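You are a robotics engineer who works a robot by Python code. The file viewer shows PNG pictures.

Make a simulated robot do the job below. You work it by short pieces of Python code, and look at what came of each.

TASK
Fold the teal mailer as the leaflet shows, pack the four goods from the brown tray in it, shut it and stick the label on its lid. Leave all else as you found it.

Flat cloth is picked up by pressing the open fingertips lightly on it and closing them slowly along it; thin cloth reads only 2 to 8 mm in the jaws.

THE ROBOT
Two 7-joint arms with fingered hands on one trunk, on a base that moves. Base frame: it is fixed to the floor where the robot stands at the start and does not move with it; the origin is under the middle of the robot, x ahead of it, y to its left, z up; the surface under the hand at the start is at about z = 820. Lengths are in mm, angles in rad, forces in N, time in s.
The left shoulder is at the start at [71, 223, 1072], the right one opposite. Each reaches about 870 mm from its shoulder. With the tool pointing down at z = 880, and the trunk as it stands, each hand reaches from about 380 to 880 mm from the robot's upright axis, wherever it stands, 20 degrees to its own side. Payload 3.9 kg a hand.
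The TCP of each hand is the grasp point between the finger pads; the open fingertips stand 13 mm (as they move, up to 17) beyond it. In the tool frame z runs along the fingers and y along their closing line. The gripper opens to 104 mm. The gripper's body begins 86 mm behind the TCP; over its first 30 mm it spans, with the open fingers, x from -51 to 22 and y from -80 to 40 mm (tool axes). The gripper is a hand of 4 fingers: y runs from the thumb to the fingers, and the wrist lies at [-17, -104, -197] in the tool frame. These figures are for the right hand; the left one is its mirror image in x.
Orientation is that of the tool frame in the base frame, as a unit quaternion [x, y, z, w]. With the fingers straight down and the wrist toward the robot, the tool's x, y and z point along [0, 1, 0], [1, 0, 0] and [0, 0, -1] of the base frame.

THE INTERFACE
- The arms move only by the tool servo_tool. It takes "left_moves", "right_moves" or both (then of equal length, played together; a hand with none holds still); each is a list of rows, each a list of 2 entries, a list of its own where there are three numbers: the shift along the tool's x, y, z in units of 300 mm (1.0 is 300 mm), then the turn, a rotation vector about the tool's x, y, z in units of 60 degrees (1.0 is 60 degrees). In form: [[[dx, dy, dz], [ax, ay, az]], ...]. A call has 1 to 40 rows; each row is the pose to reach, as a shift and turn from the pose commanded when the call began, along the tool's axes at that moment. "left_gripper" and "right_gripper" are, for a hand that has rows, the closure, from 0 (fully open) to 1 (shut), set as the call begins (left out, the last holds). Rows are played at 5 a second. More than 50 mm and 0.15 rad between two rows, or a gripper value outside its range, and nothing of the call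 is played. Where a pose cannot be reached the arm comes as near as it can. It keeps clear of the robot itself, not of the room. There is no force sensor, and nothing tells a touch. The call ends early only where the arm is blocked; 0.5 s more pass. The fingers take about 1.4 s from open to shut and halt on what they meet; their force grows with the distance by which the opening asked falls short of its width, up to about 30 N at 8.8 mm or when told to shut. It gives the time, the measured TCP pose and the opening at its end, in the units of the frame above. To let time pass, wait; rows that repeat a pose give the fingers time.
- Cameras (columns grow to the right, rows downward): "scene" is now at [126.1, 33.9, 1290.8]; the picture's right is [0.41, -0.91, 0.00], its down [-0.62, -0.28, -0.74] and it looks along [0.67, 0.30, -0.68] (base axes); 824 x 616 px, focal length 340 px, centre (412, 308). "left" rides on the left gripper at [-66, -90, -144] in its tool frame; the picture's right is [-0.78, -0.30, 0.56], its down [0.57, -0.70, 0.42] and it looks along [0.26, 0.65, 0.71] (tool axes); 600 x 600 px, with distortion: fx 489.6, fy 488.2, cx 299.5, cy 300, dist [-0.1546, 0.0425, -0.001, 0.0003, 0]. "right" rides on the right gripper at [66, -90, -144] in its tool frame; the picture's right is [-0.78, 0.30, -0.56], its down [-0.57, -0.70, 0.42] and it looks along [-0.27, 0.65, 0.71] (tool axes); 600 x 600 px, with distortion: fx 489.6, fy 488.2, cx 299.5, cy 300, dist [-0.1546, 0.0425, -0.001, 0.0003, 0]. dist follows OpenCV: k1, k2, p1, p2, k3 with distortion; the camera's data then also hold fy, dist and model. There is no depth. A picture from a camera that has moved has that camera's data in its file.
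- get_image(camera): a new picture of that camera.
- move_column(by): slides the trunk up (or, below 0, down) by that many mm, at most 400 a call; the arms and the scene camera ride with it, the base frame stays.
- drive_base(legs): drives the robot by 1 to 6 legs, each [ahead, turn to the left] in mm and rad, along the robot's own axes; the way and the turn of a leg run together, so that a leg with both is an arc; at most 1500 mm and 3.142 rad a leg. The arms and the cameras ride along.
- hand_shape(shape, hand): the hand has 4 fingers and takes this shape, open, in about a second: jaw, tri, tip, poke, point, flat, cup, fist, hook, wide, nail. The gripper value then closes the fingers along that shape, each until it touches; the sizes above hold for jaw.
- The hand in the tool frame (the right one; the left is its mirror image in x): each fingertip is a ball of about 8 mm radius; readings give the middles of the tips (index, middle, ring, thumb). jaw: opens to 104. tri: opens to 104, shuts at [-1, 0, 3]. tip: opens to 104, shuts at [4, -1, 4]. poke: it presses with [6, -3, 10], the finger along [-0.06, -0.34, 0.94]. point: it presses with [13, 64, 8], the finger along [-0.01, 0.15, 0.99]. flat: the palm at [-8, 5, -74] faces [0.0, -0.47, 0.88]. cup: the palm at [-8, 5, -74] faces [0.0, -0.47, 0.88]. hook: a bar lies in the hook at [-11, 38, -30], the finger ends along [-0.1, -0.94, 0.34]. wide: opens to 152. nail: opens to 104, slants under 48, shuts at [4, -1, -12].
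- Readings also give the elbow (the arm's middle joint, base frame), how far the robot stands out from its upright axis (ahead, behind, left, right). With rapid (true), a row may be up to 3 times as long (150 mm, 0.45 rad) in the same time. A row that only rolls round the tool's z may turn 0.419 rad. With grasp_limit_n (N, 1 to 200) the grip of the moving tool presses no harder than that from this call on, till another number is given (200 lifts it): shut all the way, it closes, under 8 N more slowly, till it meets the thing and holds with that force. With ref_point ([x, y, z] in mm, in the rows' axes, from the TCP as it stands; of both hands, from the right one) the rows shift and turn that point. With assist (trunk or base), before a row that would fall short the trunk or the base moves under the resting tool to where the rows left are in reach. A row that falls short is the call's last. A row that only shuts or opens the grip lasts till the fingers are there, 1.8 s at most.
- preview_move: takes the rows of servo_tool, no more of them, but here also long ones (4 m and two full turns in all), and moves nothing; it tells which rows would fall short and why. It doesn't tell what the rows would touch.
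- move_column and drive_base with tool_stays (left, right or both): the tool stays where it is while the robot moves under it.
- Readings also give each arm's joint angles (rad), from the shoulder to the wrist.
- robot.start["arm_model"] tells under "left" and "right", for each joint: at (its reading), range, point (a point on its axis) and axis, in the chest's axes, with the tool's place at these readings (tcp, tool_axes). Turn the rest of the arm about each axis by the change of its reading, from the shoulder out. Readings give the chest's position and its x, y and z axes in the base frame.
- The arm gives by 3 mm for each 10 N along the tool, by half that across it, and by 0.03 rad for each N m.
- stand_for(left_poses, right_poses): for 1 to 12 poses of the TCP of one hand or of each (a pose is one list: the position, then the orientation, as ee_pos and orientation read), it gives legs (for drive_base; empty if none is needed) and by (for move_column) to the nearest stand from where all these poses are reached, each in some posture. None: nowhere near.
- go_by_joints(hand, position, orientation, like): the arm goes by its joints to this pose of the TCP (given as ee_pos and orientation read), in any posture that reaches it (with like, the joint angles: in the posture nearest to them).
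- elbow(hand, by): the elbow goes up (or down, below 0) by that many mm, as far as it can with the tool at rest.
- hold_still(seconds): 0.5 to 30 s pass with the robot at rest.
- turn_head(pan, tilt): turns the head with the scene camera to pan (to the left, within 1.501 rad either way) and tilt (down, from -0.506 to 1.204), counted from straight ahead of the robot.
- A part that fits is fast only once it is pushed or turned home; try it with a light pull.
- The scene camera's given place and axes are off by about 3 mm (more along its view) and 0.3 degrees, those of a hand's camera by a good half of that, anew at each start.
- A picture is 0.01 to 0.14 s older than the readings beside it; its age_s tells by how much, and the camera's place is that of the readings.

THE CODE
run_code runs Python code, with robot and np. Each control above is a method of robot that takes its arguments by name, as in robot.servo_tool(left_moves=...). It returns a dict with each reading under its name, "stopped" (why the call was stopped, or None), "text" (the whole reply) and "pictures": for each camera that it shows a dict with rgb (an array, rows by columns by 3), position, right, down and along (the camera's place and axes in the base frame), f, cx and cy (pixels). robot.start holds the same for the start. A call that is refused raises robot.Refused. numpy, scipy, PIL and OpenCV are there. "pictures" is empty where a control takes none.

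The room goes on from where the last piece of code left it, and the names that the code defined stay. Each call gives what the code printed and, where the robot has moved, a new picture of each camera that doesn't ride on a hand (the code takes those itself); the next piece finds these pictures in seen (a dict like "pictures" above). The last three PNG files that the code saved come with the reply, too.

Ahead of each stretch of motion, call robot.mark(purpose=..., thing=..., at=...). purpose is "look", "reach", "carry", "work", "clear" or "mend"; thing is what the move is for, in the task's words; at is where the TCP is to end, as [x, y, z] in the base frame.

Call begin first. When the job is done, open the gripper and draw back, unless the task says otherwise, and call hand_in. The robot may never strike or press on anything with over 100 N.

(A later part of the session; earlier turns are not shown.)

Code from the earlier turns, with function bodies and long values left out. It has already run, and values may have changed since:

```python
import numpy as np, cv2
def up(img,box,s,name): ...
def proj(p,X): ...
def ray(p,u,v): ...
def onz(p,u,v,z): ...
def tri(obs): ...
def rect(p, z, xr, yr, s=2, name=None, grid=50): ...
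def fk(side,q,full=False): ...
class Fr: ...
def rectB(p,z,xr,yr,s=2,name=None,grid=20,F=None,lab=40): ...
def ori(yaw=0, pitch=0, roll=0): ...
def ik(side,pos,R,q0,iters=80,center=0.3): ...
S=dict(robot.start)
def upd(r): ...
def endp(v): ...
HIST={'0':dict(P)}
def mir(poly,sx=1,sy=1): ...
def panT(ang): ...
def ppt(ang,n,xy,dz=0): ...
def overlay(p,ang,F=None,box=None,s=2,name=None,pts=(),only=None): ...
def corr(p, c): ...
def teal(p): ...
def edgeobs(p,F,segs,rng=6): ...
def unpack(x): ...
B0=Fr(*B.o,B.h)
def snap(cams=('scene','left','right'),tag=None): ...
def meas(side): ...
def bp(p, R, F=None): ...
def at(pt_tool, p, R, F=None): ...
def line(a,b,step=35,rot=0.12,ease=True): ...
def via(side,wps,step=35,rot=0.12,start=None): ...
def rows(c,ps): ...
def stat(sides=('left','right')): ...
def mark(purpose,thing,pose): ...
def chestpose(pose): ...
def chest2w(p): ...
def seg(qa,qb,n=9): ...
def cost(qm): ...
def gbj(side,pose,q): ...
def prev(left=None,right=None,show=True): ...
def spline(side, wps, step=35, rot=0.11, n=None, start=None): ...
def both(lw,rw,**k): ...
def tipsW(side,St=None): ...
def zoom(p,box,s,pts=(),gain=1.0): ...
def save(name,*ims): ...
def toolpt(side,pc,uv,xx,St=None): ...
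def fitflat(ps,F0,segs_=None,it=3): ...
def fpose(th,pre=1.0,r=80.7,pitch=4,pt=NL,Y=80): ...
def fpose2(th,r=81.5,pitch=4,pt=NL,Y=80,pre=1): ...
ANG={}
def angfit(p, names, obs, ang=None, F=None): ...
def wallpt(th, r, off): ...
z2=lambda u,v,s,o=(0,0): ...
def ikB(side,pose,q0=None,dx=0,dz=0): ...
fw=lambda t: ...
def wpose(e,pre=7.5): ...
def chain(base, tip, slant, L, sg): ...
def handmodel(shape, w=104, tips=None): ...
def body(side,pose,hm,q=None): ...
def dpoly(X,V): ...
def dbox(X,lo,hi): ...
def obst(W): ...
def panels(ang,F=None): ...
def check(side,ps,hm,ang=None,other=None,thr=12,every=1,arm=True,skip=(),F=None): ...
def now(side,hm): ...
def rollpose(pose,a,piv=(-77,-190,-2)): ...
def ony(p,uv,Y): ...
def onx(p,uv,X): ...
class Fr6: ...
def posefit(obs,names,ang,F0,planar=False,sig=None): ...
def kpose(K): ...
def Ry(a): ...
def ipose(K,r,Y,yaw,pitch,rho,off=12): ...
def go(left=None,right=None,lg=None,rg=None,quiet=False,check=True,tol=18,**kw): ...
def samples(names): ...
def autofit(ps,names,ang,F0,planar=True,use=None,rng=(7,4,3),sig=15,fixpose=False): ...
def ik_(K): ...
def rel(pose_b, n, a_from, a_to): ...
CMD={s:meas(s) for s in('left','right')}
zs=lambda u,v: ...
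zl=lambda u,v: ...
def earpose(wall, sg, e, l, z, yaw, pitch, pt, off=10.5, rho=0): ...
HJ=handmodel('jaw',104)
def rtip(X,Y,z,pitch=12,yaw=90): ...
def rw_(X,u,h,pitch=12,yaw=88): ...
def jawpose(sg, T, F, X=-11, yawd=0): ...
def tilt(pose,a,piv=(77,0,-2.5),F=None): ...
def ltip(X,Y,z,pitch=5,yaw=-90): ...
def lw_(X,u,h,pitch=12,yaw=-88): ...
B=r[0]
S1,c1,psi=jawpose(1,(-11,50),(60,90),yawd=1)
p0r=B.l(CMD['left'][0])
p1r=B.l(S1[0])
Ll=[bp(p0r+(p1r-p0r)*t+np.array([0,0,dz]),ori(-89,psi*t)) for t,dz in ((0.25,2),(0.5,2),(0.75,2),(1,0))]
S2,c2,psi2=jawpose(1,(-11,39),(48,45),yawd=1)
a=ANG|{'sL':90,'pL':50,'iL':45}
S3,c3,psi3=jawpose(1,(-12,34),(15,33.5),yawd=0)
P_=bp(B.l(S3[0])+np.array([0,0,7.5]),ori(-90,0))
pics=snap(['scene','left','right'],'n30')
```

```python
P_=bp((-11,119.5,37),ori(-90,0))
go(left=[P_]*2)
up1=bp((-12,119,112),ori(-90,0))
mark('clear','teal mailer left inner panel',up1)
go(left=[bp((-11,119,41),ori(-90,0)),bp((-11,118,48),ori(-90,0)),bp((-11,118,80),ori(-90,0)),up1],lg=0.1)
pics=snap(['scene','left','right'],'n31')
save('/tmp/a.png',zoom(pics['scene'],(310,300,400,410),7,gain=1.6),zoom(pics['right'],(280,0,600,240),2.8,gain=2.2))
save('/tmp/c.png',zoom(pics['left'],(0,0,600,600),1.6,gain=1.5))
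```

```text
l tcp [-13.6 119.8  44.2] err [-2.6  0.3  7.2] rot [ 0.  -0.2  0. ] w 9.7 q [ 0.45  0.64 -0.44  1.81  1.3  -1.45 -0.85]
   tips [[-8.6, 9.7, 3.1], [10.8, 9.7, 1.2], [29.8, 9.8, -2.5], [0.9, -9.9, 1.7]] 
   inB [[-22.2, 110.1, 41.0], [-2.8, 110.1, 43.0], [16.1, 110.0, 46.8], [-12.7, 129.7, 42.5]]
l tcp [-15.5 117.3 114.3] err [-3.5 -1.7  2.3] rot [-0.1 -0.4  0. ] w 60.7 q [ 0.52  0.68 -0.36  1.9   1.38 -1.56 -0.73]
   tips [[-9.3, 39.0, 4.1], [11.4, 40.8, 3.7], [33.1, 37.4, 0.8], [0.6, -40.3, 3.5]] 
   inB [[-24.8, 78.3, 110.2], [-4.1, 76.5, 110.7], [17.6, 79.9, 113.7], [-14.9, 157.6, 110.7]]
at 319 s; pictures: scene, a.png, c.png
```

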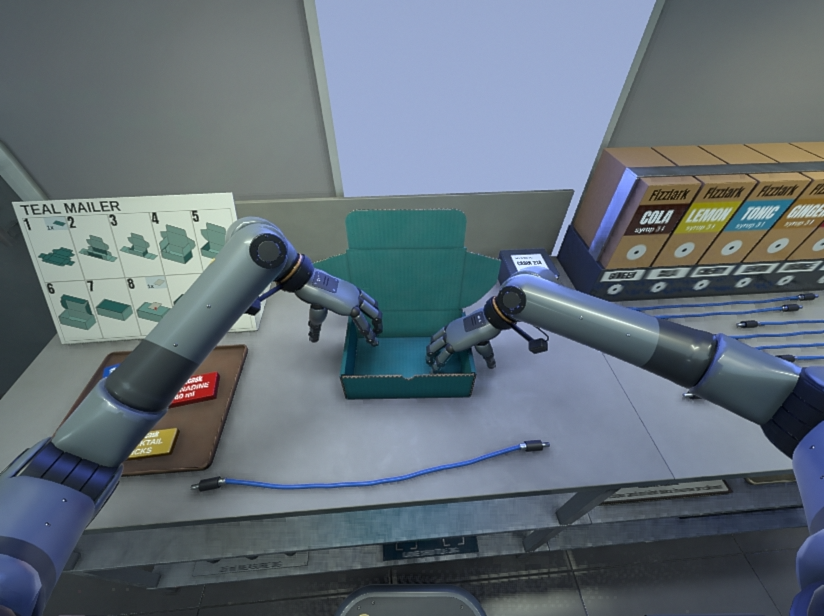

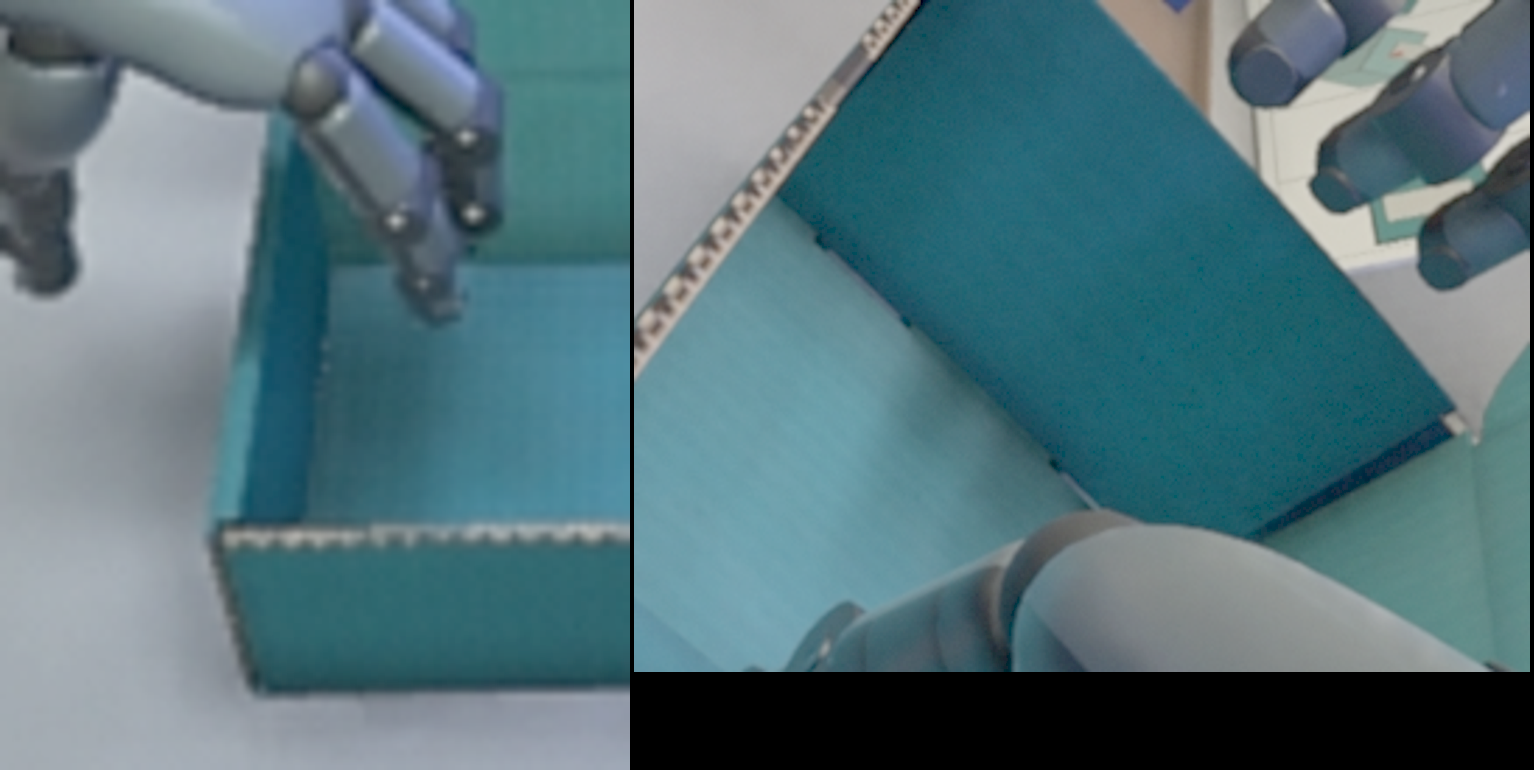

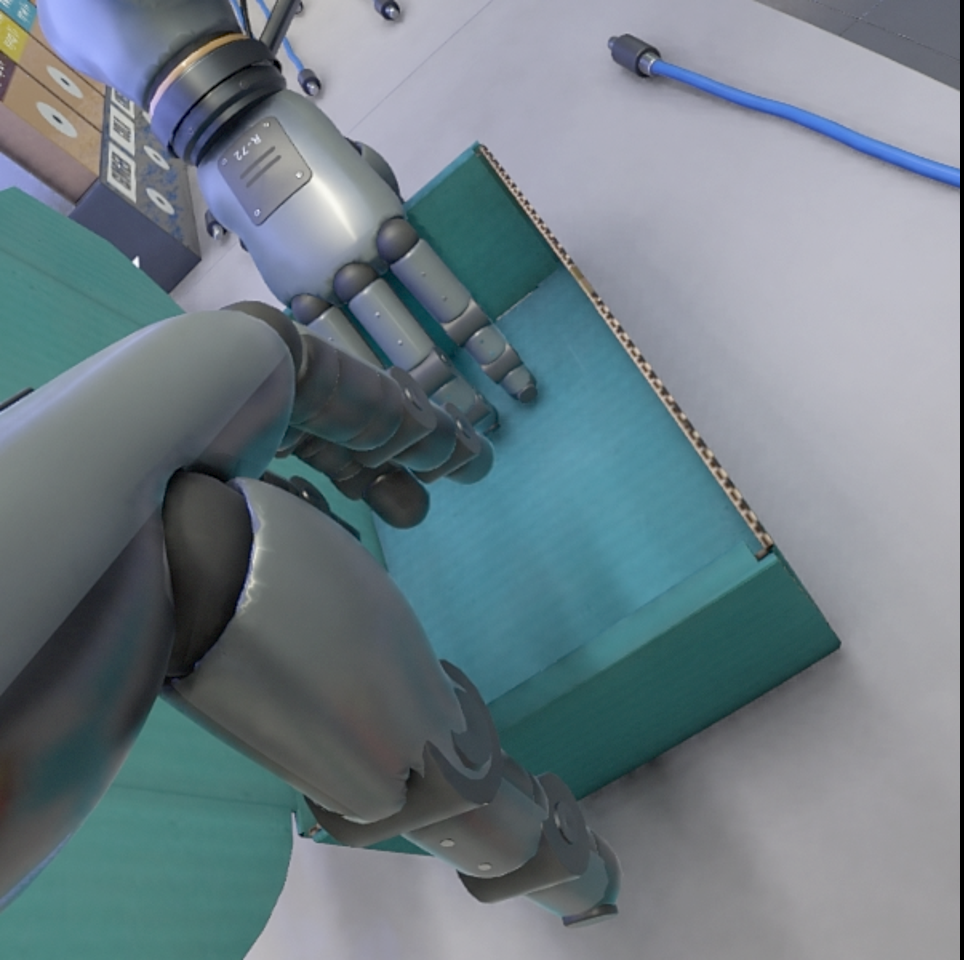

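```python
print(list(HIST.keys()))
save('/tmp/a.png',zoom(HIST['n4']['scene'],(20,335,260,490),6))
save('/tmp/b.png',zoom(HIST['1']['left'],(0,0,600,600),1.5),zoom(HIST['3']['left'],(0,0,600,600),1.5))
```

```text
['0', '1', '2', '2S', '3', '3S', '4', '4S', '5', '5S', '6', '6S', '7', '7S', '8', '8S', '9', '9S', '10', '10S', '11', '11S', '12', '12S', '13', '13S', '14', '14S', '15', '15S', '16', '16S', '17', '17S', '18', '18S', '19', '19S', '20', '20S', '21', '21S', '22', '22S', '23', '23S', '24', '24S', '25', '25S', '26', '26S', '27', '27S', '28', '28S', '29', '29S', '30', '30S', '31', '31S', '32', '32S', '33', '33S', '34', '34S', '35', '35S', '36', '36S', '37', '37S', '38', '38S', '39', '39S', '40', '40S', '41', '41S', '42', '42S', '43', '43S', '44', '44S', 'n1', 'n1S', 'n2', 'n2S', 'n3', 'n3S', 'n4', 'n4S', 'n5', 'n5S', 'n6', 'n6S', 'n7', 'n7S', 'n7b', 'n7bS', 'n7c', 'n7cS', 'n8', 'n8S', 'n9', 'n9S', 'n10', 'n10S', 'n11', 'n11S', 'n12', 'n12S', 'n13', 'n13S', 'n14', 'n14S', 'n15', 'n15S', 'n16', 'n16S', 'n17', 'n17S', 'n18', 'n18S', 'n19', 'n19S', 'n20', 'n20S', 'n21', 'n21S', 'n22', 'n22S', 'n23', 'n23S', 'n24', 'n24S', 'n25', 'n25S', 'n26', 'n26S', 'n27', 'n27S', 'n28', 'n28S', 'n29', 'n29S', 'n30', 'n30S', 'n31', 'n31S']
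at 319 s; pictures: a.png, b.png
```

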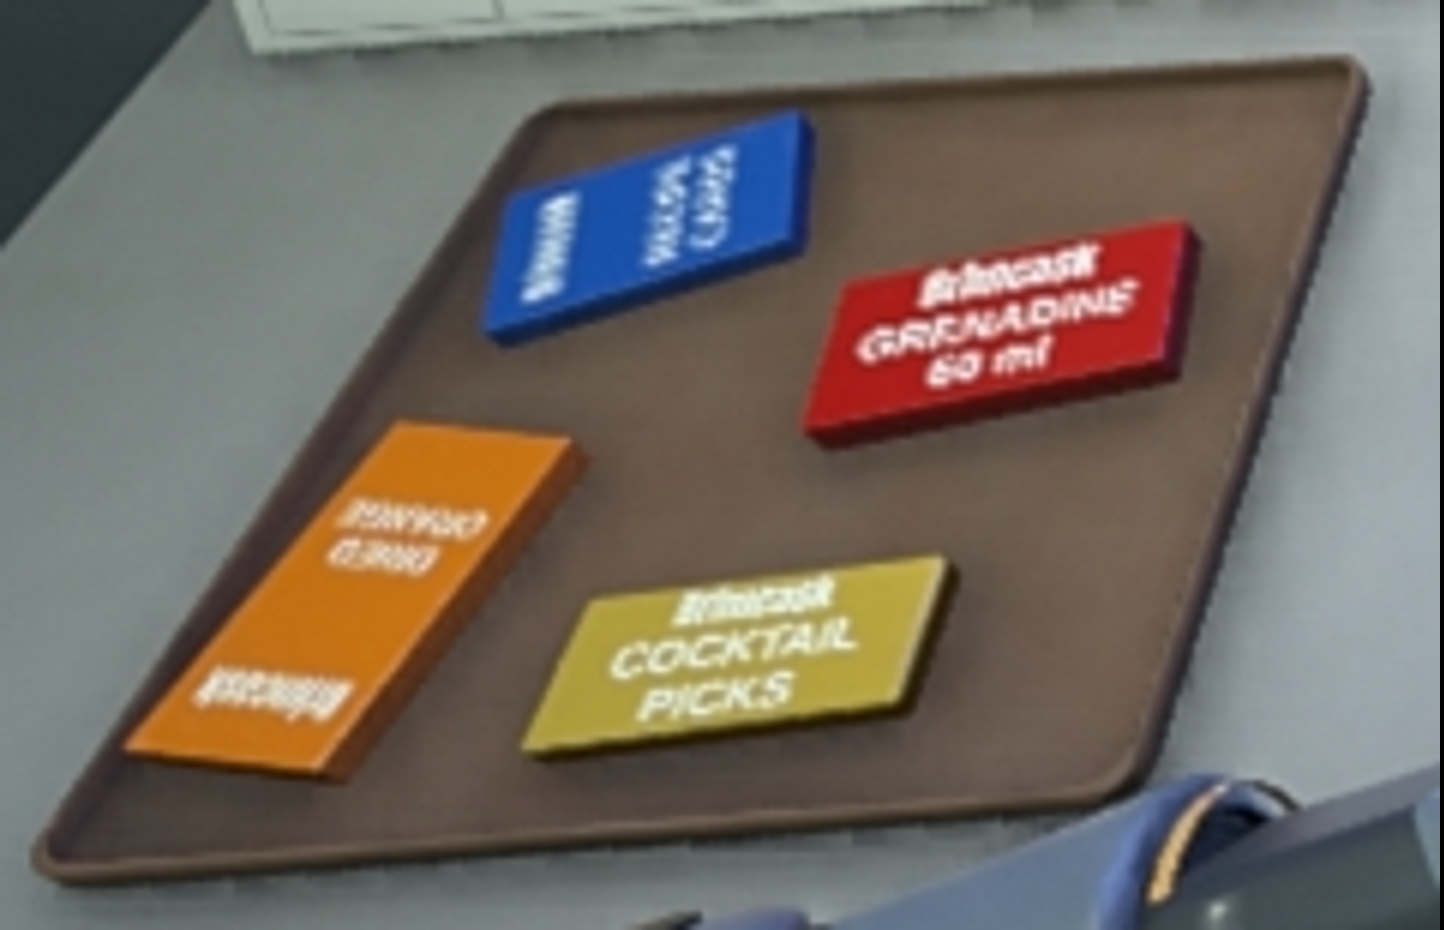

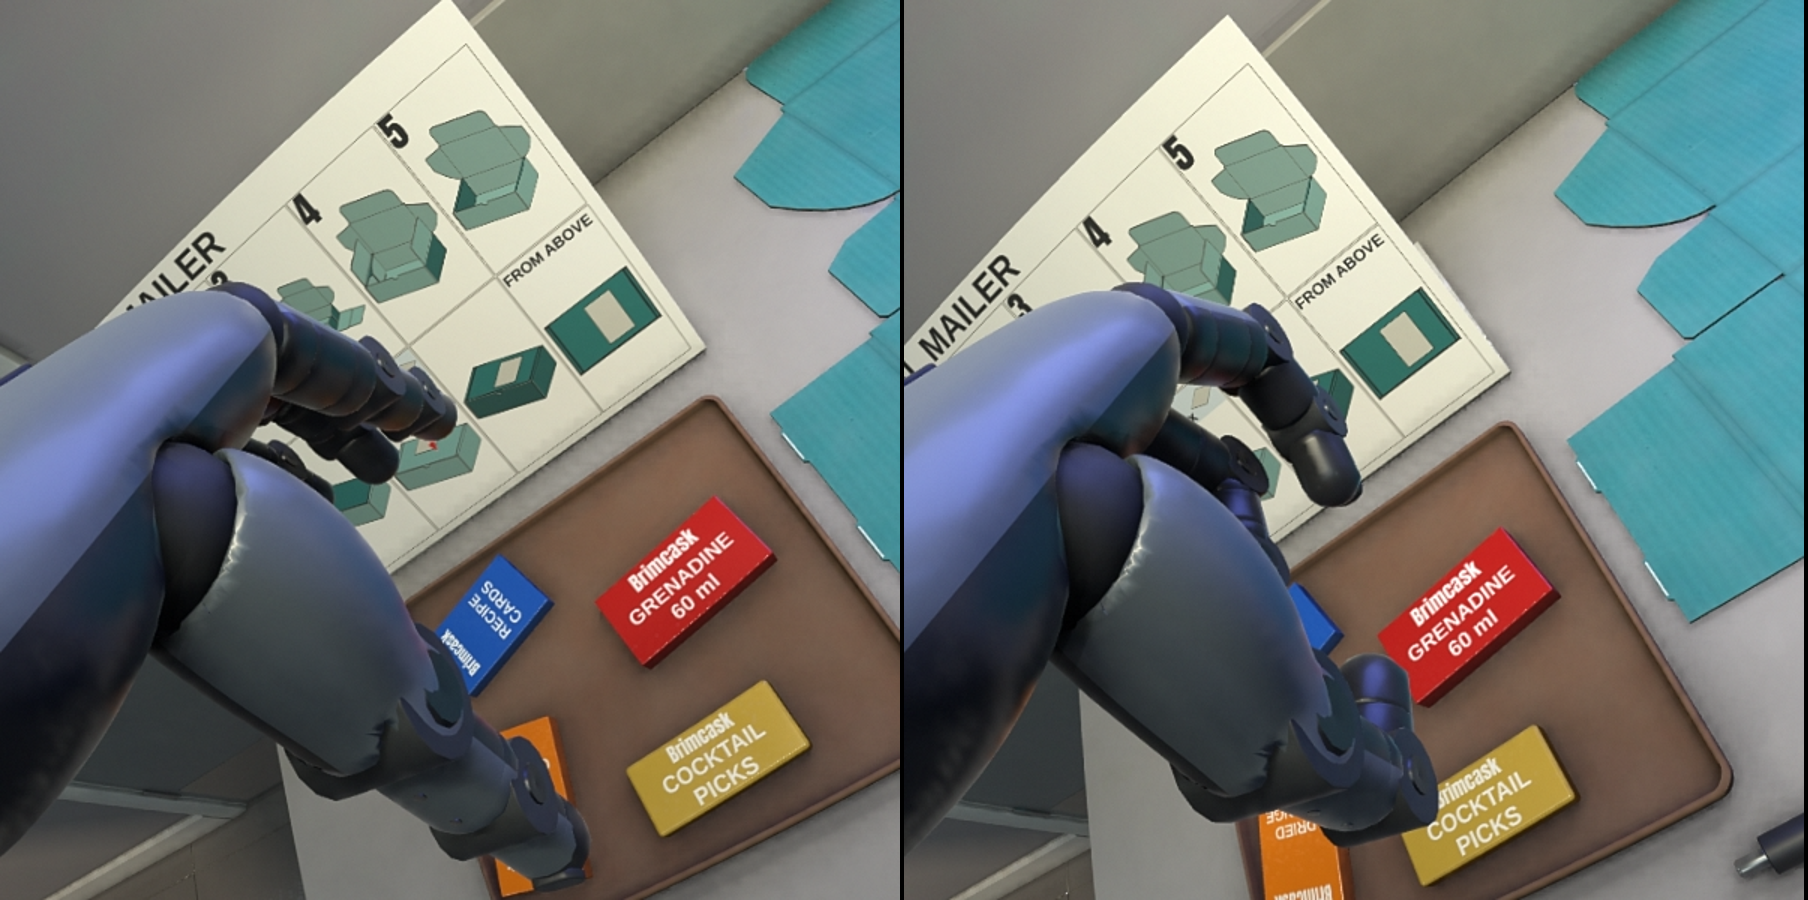

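```python
from scipy.optimize import least_squares
ps=HIST['n4']['scene']; l1=HIST['1']['left']; l23=HIST['n23']['left']; l24=HIST['n24']['left']
zs=lambda u,v:z2(u,v,6,(20,335)); zl=lambda u,v:z2(u,v,1.5,(0,0))
CN={'RL':(1,1),'RR':(1,-1),'FR':(-1,-1),'FL':(-1,1)}
GO={'red':[(ps,'RL',1,zs(845,282)),(ps,'RR',1,zs(1183,220)),(ps,'FR',1,zs(1162,365)),(ps,'FL',1,zs(803,432)),(ps,'FL',0,zs(825,450)),(ps,'FR',0,zs(1180,378)),(ps,'RR',0,zs(1200,238)),
 (l1,'RL',1,zl(596,601)),(l1,'RR',1,zl(716,497)),(l1,'FR',1,zl(772,553)),(l1,'FL',1,zl(645,662)),(l23,'FR',1,zl(392,448)),(l23,'FL',1,zl(647,848)),(l23,'RR',1,zl(245,590)),(l23,'FL',0,zl(682,850)),(l24,'FR',1,zl(404,580)),(l24,'RR',1,zl(191,765)),(l24,'FR',0,zl(457,617))],
'yellow':[(ps,'RL',1,zs(588,600)),(ps,'RR',1,zs(943,554)),(ps,'FR',1,zs(900,706)),(ps,'FL',1,zs(521,752)),(ps,'RR',0,zs(960,572)),(l1,'RL',1,zl(627,770)),(l1,'RR',1,zl(765,681)),(l1,'FR',1,zl(808,741)),(l1,'FL',1,zl(661,836)),(l23,'RR',1,zl(717,425)),(l23,'FR',1,zl(893,281))],
'orange':[(ps,'RL',1,zs(398,421)),(ps,'RR',1,zs(570,437)),(ps,'FR',1,zs(324,772)),(ps,'FL',1,zs(124,750)),(ps,'RR',0,zs(588,455)),(ps,'FR',0,zs(345,783)),(l1,'RR',1,zl(547,718)),(l1,'FL',1,zl(502,895))],
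'blue':[(ps,'RL',1,zs(508,195)),(ps,'RR',1,zs(800,109)),(ps,'FR',1,zs(788,243)),(ps,'FL',1,zs(483,332)),(ps,'FL',0,zs(500,348)),(ps,'FR',0,zs(803,256)),(ps,'RR',0,zs(815,125)),(l1,'RR',1,zl(498,556)),(l1,'FR',1,zl(548,599)),(l1,'FR',0,zl(553,603))]}
def gcorner(g,c,top,zb):
    x,y,a,dx,dy,zt=g; s=CN[c]; a=np.radians(a); v=np.array([s[0]*dx/2,s[1]*dy/2])
    return np.array([x+v[0]*np.cos(a)-v[1]*np.sin(a),y+v[0]*np.sin(a)+v[1]*np.cos(a),zt if top else zb])
init={'red':(-20,430,12,55,100,20),'yellow':(-130,460,0,48,100,18),'orange':(-100,580,-10,105,55,18),'blue':(30,560,22,55,90,18)}
names=list(GO)
def res(v):
    out=[]
    for i,n in enumerate(names):
        for p,c,top,uv in GO[n]:
            w=1 if p is ps else (0.7 if p is l1 else 0.25)
            out+=list(w*(np.array(proj(p,B.w(gcorner(v[6*i:6*i+6],c,top,v[-1])))).ravel()[:2]-np.array(uv)))
    return out
f=least_squares(res,np.r_[np.concatenate([init[n] for n in names]),2.],loss='soft_l1')
G={n:f.x[6*i:6*i+6] for i,n in enumerate(names)}; ZB=f.x[-1]
for n in names: print(n,np.round(G[n],1))
print(ZB,np.round(np.abs(f.fun).mean(),2),np.round(np.abs(f.fun).max(),1))
print(np.round(B.l(np.array([*S['robot x, y, heading'][:2],820]))), np.degrees(B.h-S['robot x, y, heading'][2]), B0.l(B.o), np.degrees(B.h-B0.h))
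```

```text
red [-59.5 432.7  12.2  52.6 102.4  19.5]
yellow [-163.3  464.1    7.6   41.    98.3   14.3]
orange [-143.4  585.2   -6.5   99.2   57.9   15.2]
blue [-15.  573.   23.4  57.8  87.6  15. ]
5.988788509980286 0.5 2.6
[-538.   10.   -2.] 1.2269194520778743 [ 32.6389371  -40.30855936   0.        ] -3.221080865158536
at 319 s; pictures: none, as the robot has not moved
```

```python
save('/tmp/a.png',zoom(l23,(200,280,480,600),3,gain=1.8),zoom(l24,(100,360,420,600),3,gain=1.8))
r20=HIST['n21']['right']; r14=HIST['n13']['right']
save('/tmp/b.png',zoom(r20,(390,0,510,130),7,gain=1.6),zoom(r14,(330,0,450,130),7,gain=1.6))
save('/tmp/c.png',zoom(HIST['n23']['right'],(280,0,500,130),7,gain=1.6))
```

```text
at 319 s; pictures: a.png, b.png, c.png
```

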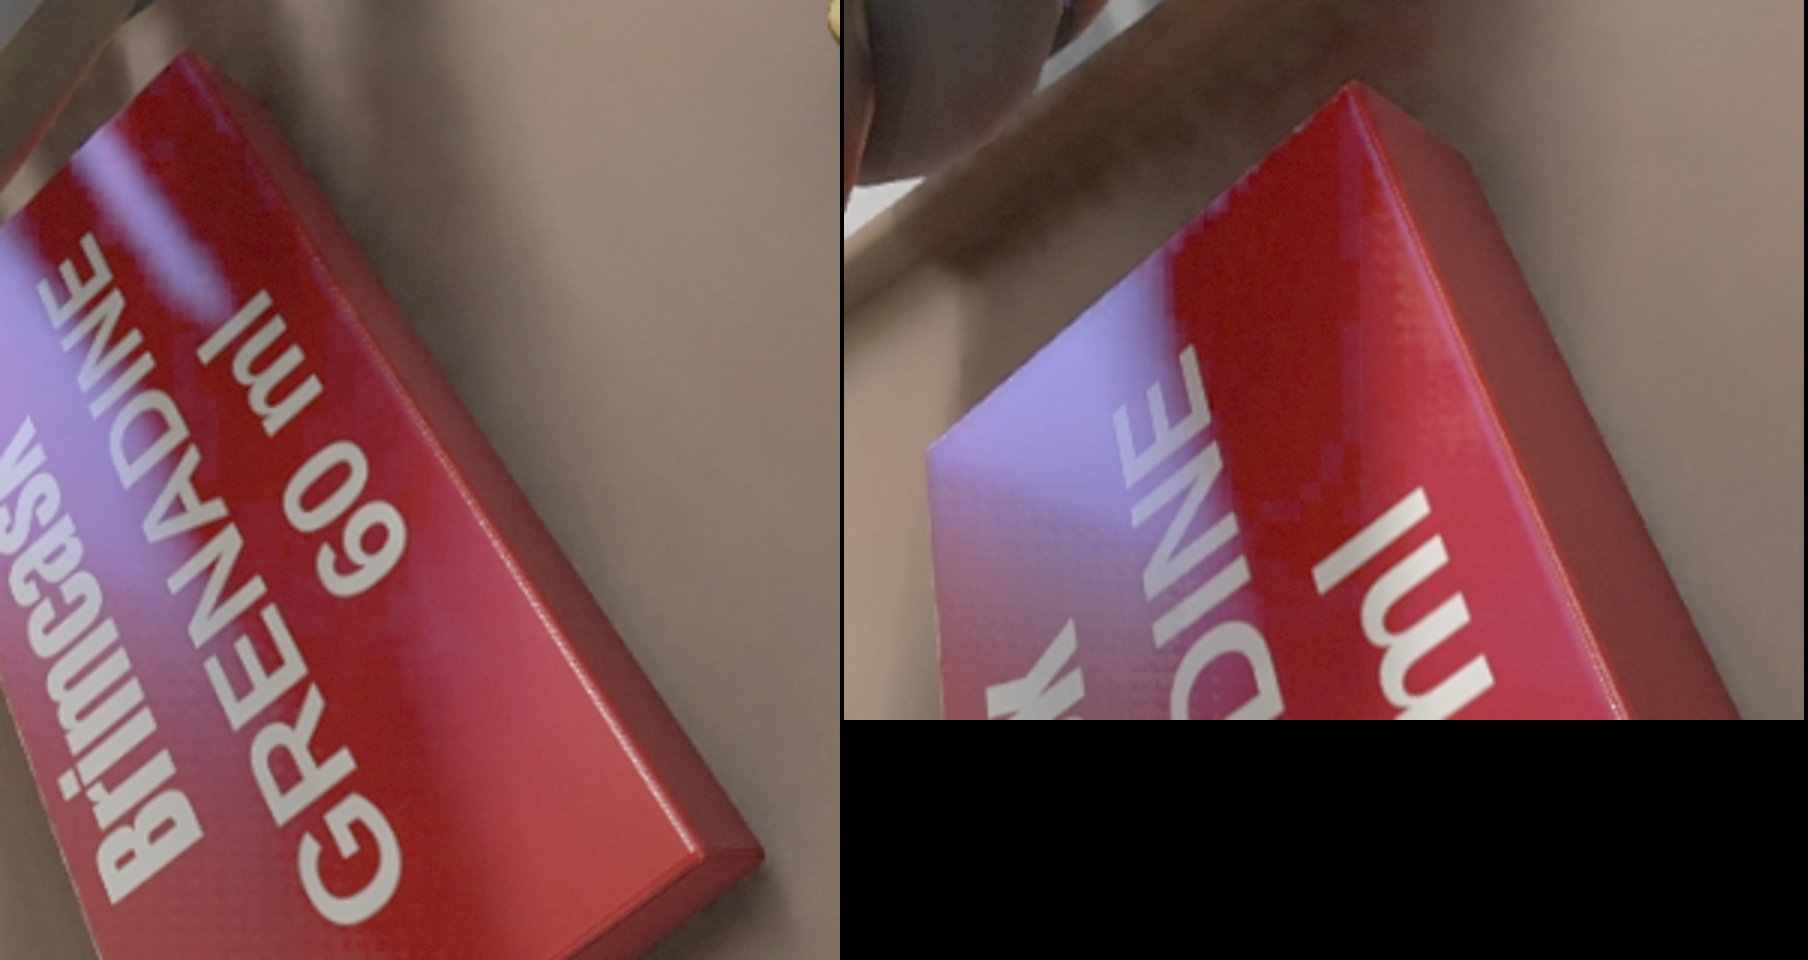

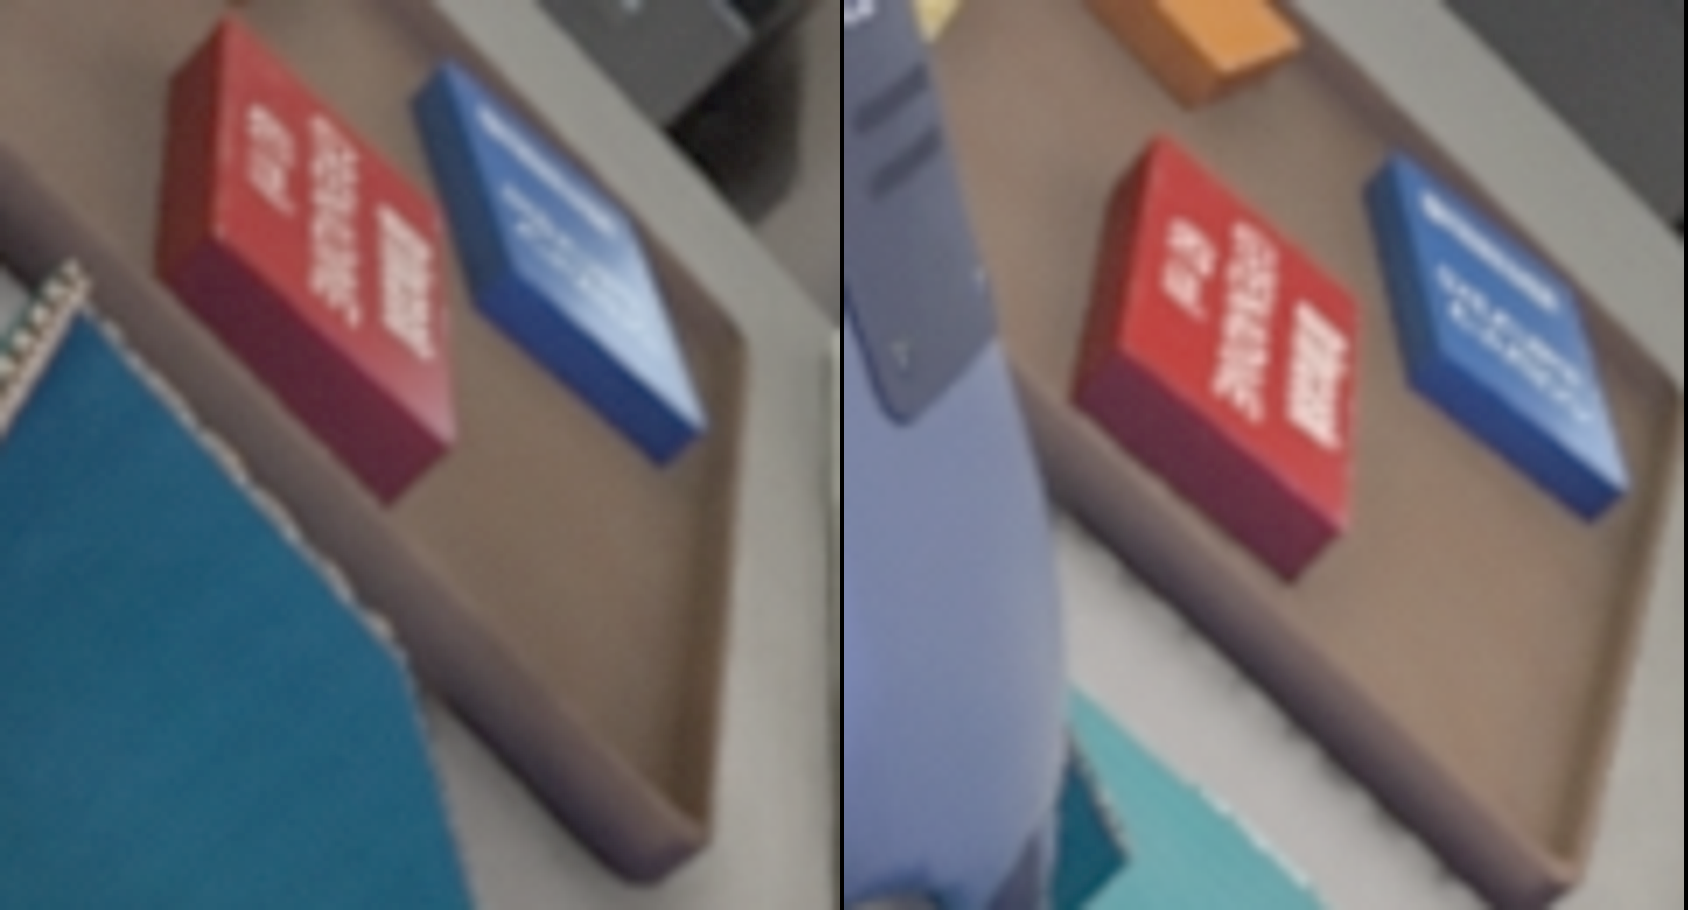

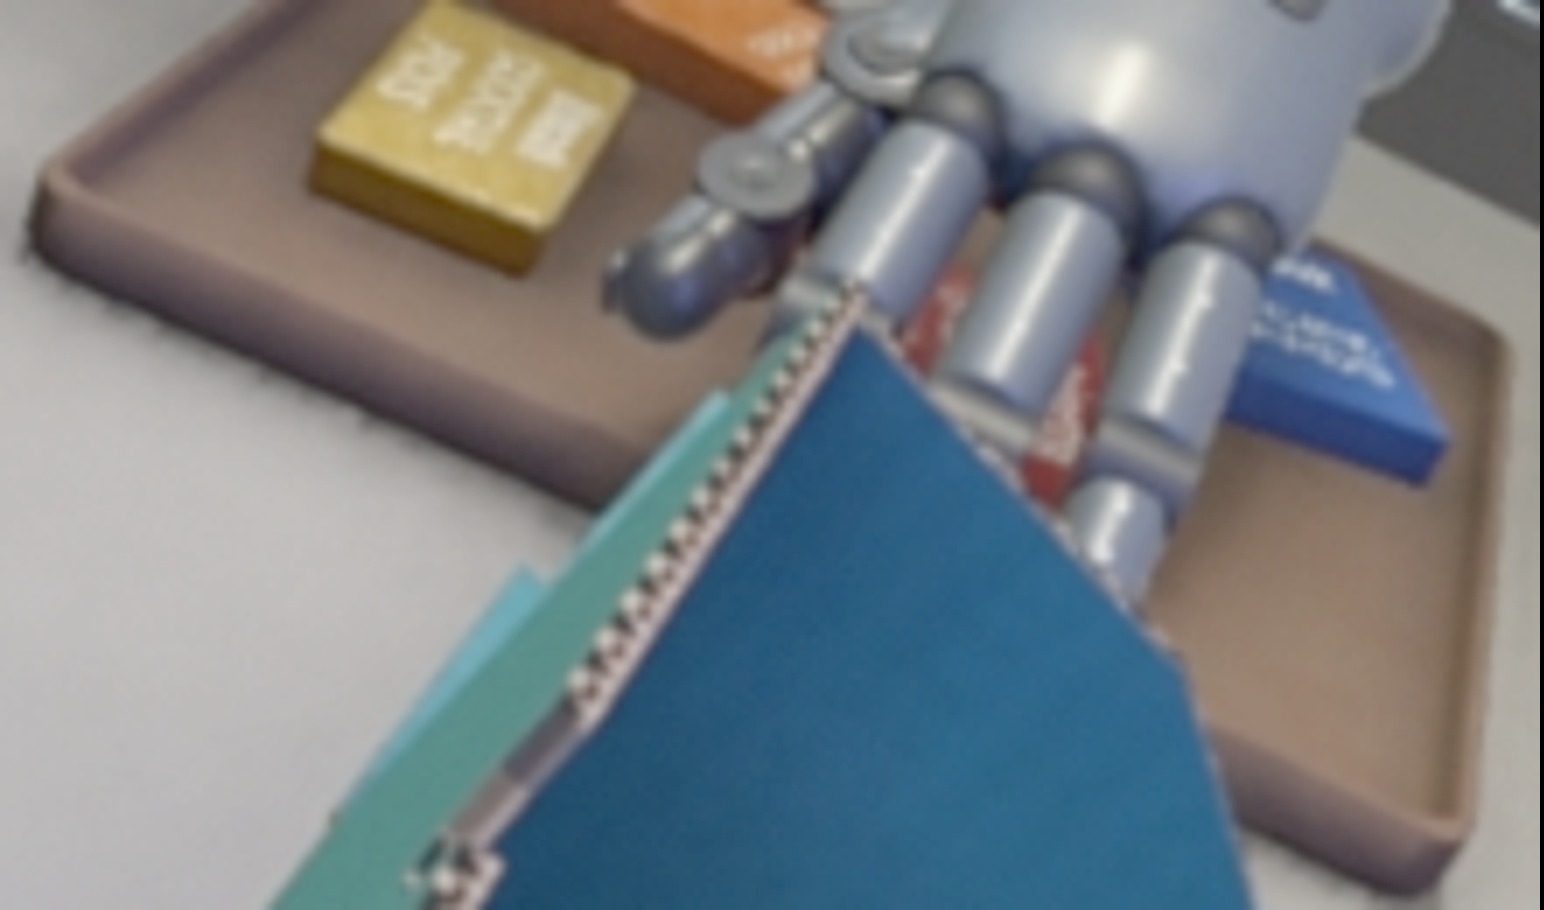

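```python
r23=HIST['n23']['right']
za=lambda u,v:z2(u,v,7,(390,0)); zb_=lambda u,v:z2(u-844,v,7,(330,0)); zc=lambda u,v:z2(u,v,7,(280,0))
GO['red']=[o for o in GO['red'] if not(o[0] is l24)]+[(l24,'FR',1,z2(1354-844,78,3,(100,360))),(l24,'RR',1,z2(926-844,452,3,(100,360))),(l24,'FR',0,z2(1467-844,157,3,(100,360))),
 (r20,'FL',1,za(230,15)),(r20,'FL',0,za(172,78)),(r20,'FR',1,za(217,233)),(r20,'FR',0,za(155,270)),(r20,'RR',1,za(457,440)),(r20,'RR',0,za(390,505)),(r20,'RL',1,za(441,210)),
 (r14,'FL',1,zb_(1160,133)),(r14,'FR',1,zb_(1122,347)),(r14,'FR',0,zb_(1075,397)),(r14,'RR',1,zb_(1347,527)),(r14,'RR',0,zb_(1292,583))]
GO['blue']+=[(r20,'FL',1,za(452,58)),(r20,'FL',0,za(413,102)),(r20,'FR',0,za(476,303)),(r20,'RR',1,za(707,427)),(r20,'RR',0,za(664,467)),(r14,'FL',1,zb_(1400,150)),(r14,'FL',0,zb_(1367,190)),(r14,'RR',1,zb_(1630,487)),(r14,'RR',0,zb_(1592,524)),(r23,'RR',1,zc(1450,437)),(r23,'RR',0,zc(1424,485))]
GO['yellow']+=[(r23,'FR',1,zc(317,133)),(r23,'FR',0,zc(308,186)),(r23,'RR',1,zc(541,232)),(r23,'RR',0,zc(524,278)),(r23,'RL',1,zc(636,82))]
GO['orange']+=[(r14,'RR',1,zb_(1220,72)),(r14,'RR',0,zb_(1192,108)),(r14,'RL',1,zb_(1303,40))]
def res(v):
    out=[]
    for i,n in enumerate(names):
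        for p,c,top,uv in GO[n]:
            w=0.25 if (p is l23 or p is l24) else (0.7 if p is l1 else 1)
            out+=list(w*(np.array(proj(p,B.w(gcorner(v[6*i:6*i+6],c,top,v[-1])))).ravel()[:2]-np.array(uv)))
    return out
f=least_squares(res,f.x,loss='soft_l1')
G={n:f.x[6*i:6*i+6] for i,n in enumerate(names)}; ZB=f.x[-1]
for n in names: print(n,np.round(G[n],1))
print(ZB,np.round(np.abs(f.fun).mean(),2),np.round(np.abs(f.fun).max(),1))
BG=B
for nm,uv in {'FR':(1120,790),'RR':(1352,62),'RL':(550,105),'FL':(42,862)}.items():
    print(nm,np.round(B.l(onz(ps,*zs(*uv),B.o[2]+13))))
```

```text
red [-58.3 432.8  12.4  53.6 102.7  18. ]
yellow [-163.7  464.2    6.9   42.    98.8   12.9]
orange [-142.9  586.4   -6.6   99.4   57.8   13.9]
blue [-13.5 574.3  22.6  56.5  88.3  13.8]
3.3887855070178072 0.58 3.2
FR [-205.  340.   13.]
RR [ 49. 358.  13.]
RL [ 35. 636.  13.]
FL [-218.  623.   13.]
at 319 s; pictures: none, as the robot has not moved
```

```python
save('/tmp/a.png',zoom(HIST['0']['scene'],(0,0,824,616),1.4))
HJ70=handmodel('jaw',w=68)
ANG.update({'sL':90,'pL':90,'iL':90,'eFL':90,'eKL':90,'K':85,'F':89})
for Y in (-50,-45,-40,30,35,40):
    print(Y,end=' ');check('left',[bp((6,Y,12),ori(-90,0))],HJ70,ang=ANG,thr=14,skip=('base',))
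print(robot.start['arm_model']['left'])
```

```text
-50 left jm 0.77 {'table': (2, 'm2', 0), 'eFR': (9, 'i0', 0), 'eKR': (6, 'm0', 0), 'sR': (8, 'm0', 0), 'pR': (10, 'm0', 0), 'iR': (-1, 'm0', 0)}
-45 left jm 0.76 {'table': (2, 'm2', 0), 'eFR': (14, 'i0', 0), 'eKR': (11, 'm0', 0), 'sR': (13, 'm0', 0), 'iR': (4, 'm0', 0)}
-40 left jm 0.76 {'table': (2, 'm2', 0), 'iR': (9, 'm0', 0)}
30 left jm 0.71 {'table': (2, 'm2', 0)}
35 left jm 0.7 {'table': (2, 'm2', 0), 'iL': (11, 't0', 0)}
40 left jm 0.7 {'table': (2, 'm2', 0), 'eKL': (13, 't0', 0), 'pL': (13, 't0', 0), 'iL': (6, 't0', 0)}
{'at': [0.04922, 1.02922, 0.57875, 2.31413, 1.17234, -1.80205, 0.40212], 'range': [[-1.15192, 2.96706], [-0.40143, 2.56563], [-2.56563, 2.56563], [0.03491, 2.51327], [-2.86234, 2.86234], [-2.00713, 2.00713], [-3.00197, 3.00197]], 'point': [[69.8, 153.4, 0.1], [70.8, 222.9, 0.1], [74.0, 297.2, -44.5], [105.9, 478.7, -133.5], [186.1, 461.3, -55.8], [339.2, 429.6, 126.1], [372.3, 429.6, 82.1]], 'axis': [[0.0, -0.9553, -0.2956], [0.9988, -0.0146, 0.0472], [-0.0368, -0.8567, 0.5145], [0.5739, -0.4396, -0.6909], [-0.5773, 0.3812, -0.7221], [-0.3126, -0.9202, -0.2358], [-0.6019, -0.0001, 0.7985]], 'slides': [False, False, False, False, False, False, False], 'tcp': [443.7, 412.9, -70.5], 'tool_axes': [[0.0001, 1.0, 0.0002], [1.0, -0.0001, 0.0002], [0.0002, 0.0002, -1.0]]}
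at 319 s; pictures: a.png
```

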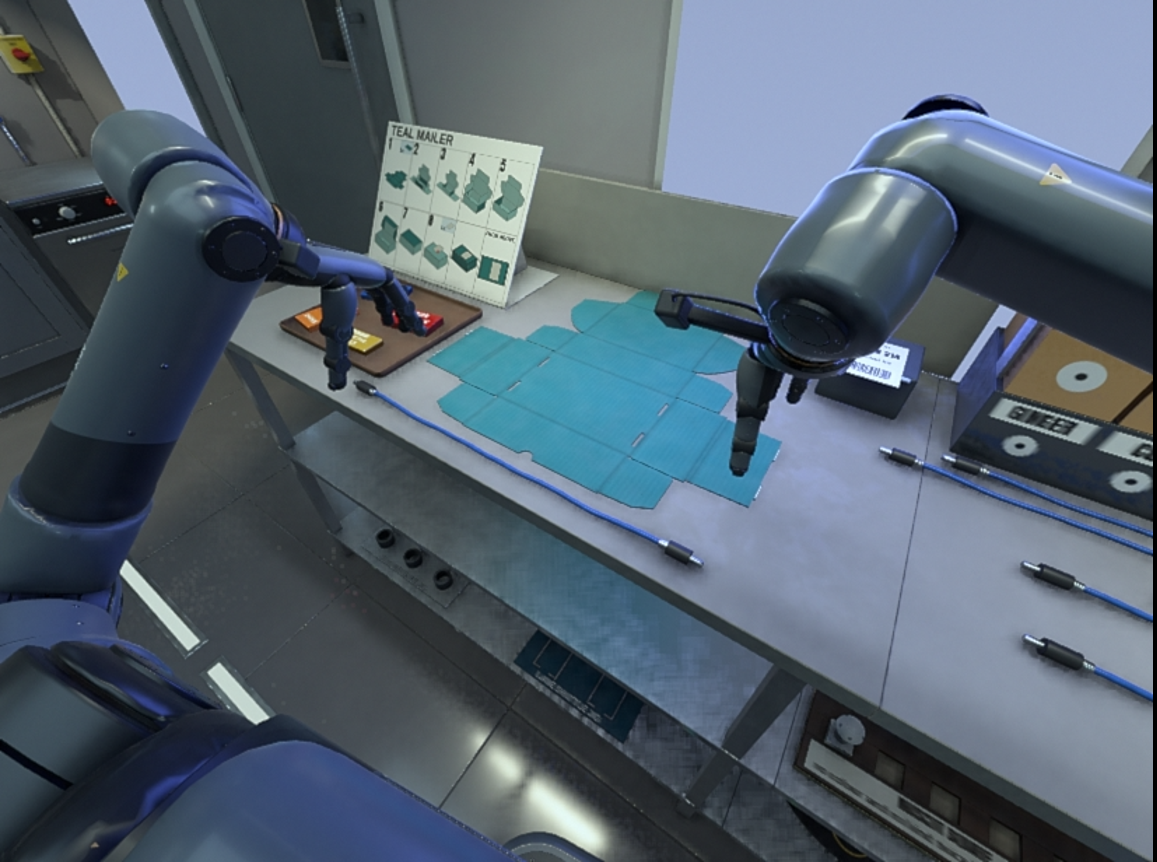

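```python
a=rectB(ps,B.o[2]+14 if False else 14,(-240,80),(320,660),s=3)
print(type(a), getattr(a,'size',None))
save('/tmp/a.png',a)
save('/tmp/b.png',rectB(l1,14,(-240,80),(320,660),s=3))
save('/tmp/c.png',rectB(HIST['0']['scene'],14,(-240,80),(320,660),s=3))
```

```text
<class 'numpy.ndarray'> 2937600
at 319 s; pictures: a.png, b.png, c.png
```

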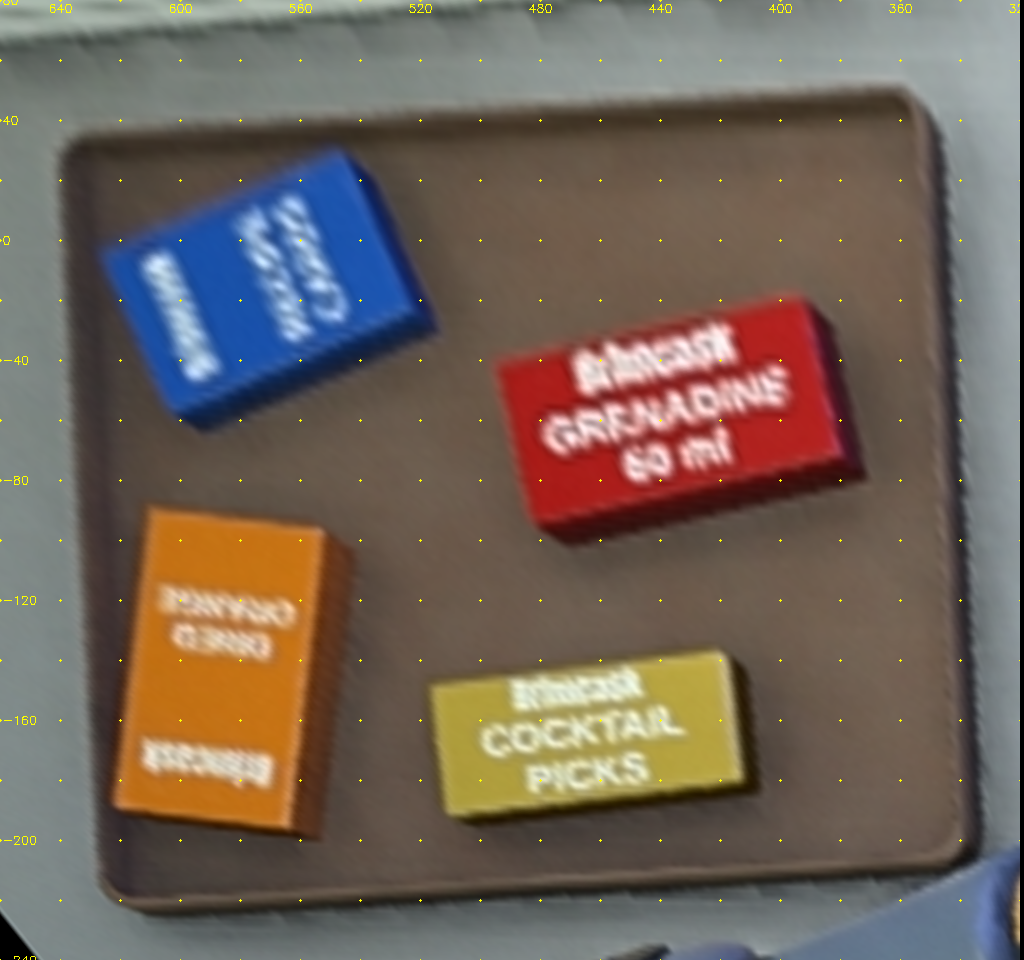

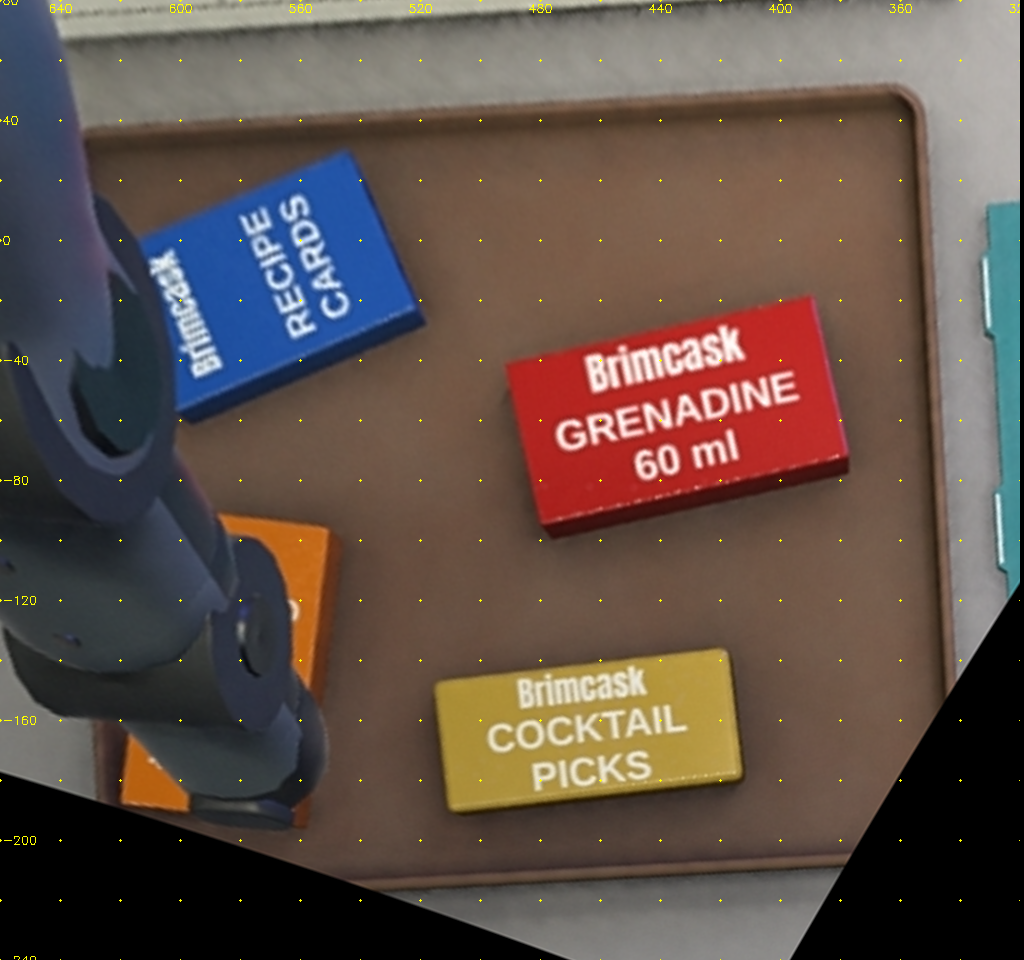

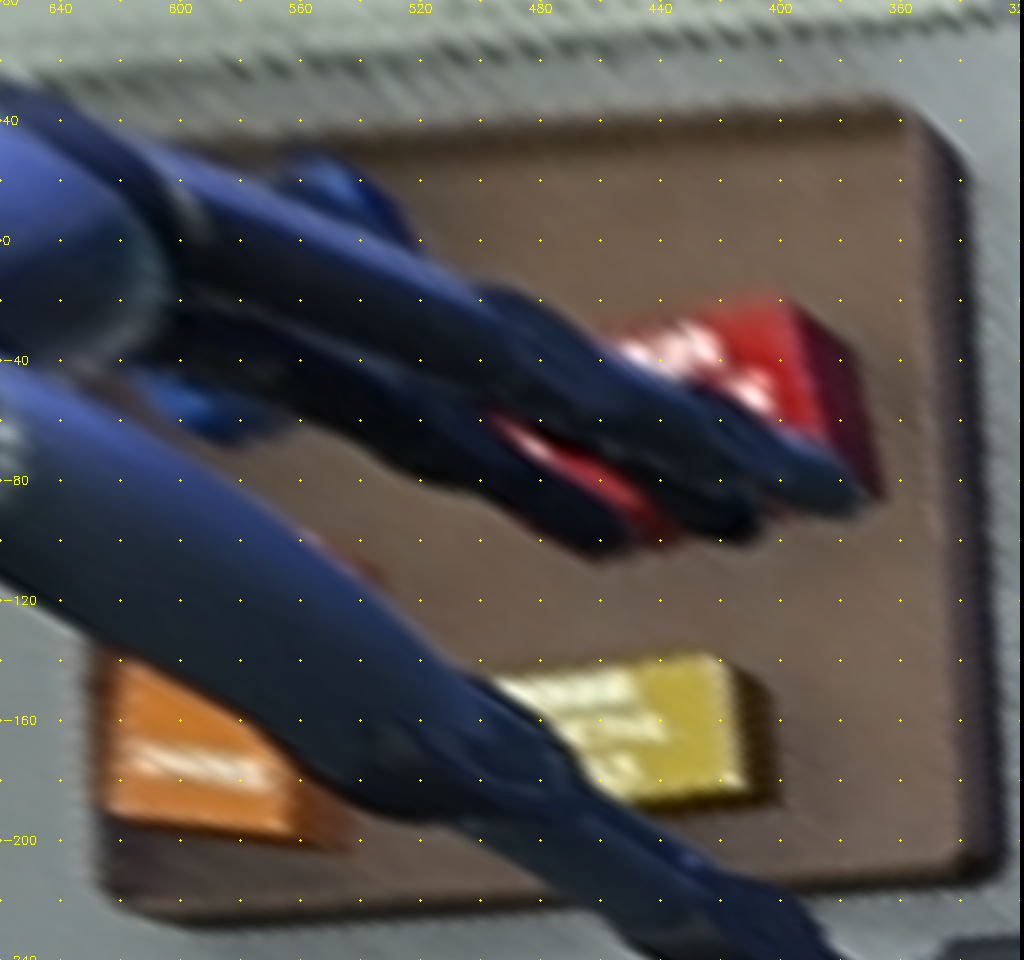

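```python
upd(robot.hand_shape(shape='tri',hand='left')); stat(['left'])
def cl(w): return float(np.clip(1-w/104,0,1))
def gpose(n,z,t=0,yaw=None,dy=0):
    x,y,a,dx,dy_,zt=BGG[n]
    yaw=a if yaw is None else yaw
    R=BG.R.T@bp((0,0,0),ori(yaw,0),BG)[1]
    return bp(np.array([x,y,z])+t*R[:,0]+dy*R[:,1],ori(yaw,0),BG)
BGG=dict(G)
pk=gpose('red',13)
Ll=spline('left',[bp((-35,230,128),ori(-60,0)),bp((-55,370,115),ori(-12,0)),gpose('red',62),gpose('red',28),pk],step=42,rot=0.135)
park=bp((-20,-270,125),ori(90,5))
Rr=spline('right',[bp((-15,-110,45),ori(90,-3)),bp((-15,-118,108),ori(90,0)),bp((-18,-190,128),ori(90,3)),park],n=len(Ll))
print(len(Ll)); check('right',Rr[2:],HJ,ang=ANG,thr=10); check('left',Ll,HJ70,ang=ANG,thr=10)
prev(Ll,Rr)
```

```text
l tcp [-15.3 117.3 114.8] err [-3.3 -1.7  2.8] rot [-0.1 -0.4  0. ] w 103.4 q [ 0.52  0.68 -0.36  1.91  1.38 -1.56 -0.73]
   tips [[-11.1, 58.6, 2.7], [11.3, 58.7, 4.7], [30.2, -6.5, -51.3], [0.0, -58.8, 1.2]] 
   inB [[-26.4, 58.7, 112.1], [-4.0, 58.6, 110.2], [14.6, 123.9, 166.2], [-15.3, 176.1, 113.5]]
16
right jm 0.63 {}
left jm 0.26 {'table': (4, 'm2', 15), 'tray': (-9, 't2', 15), 'goods': (-11, 't1', 15)}
every row is in reach
at 323 s; pictures: scene
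```

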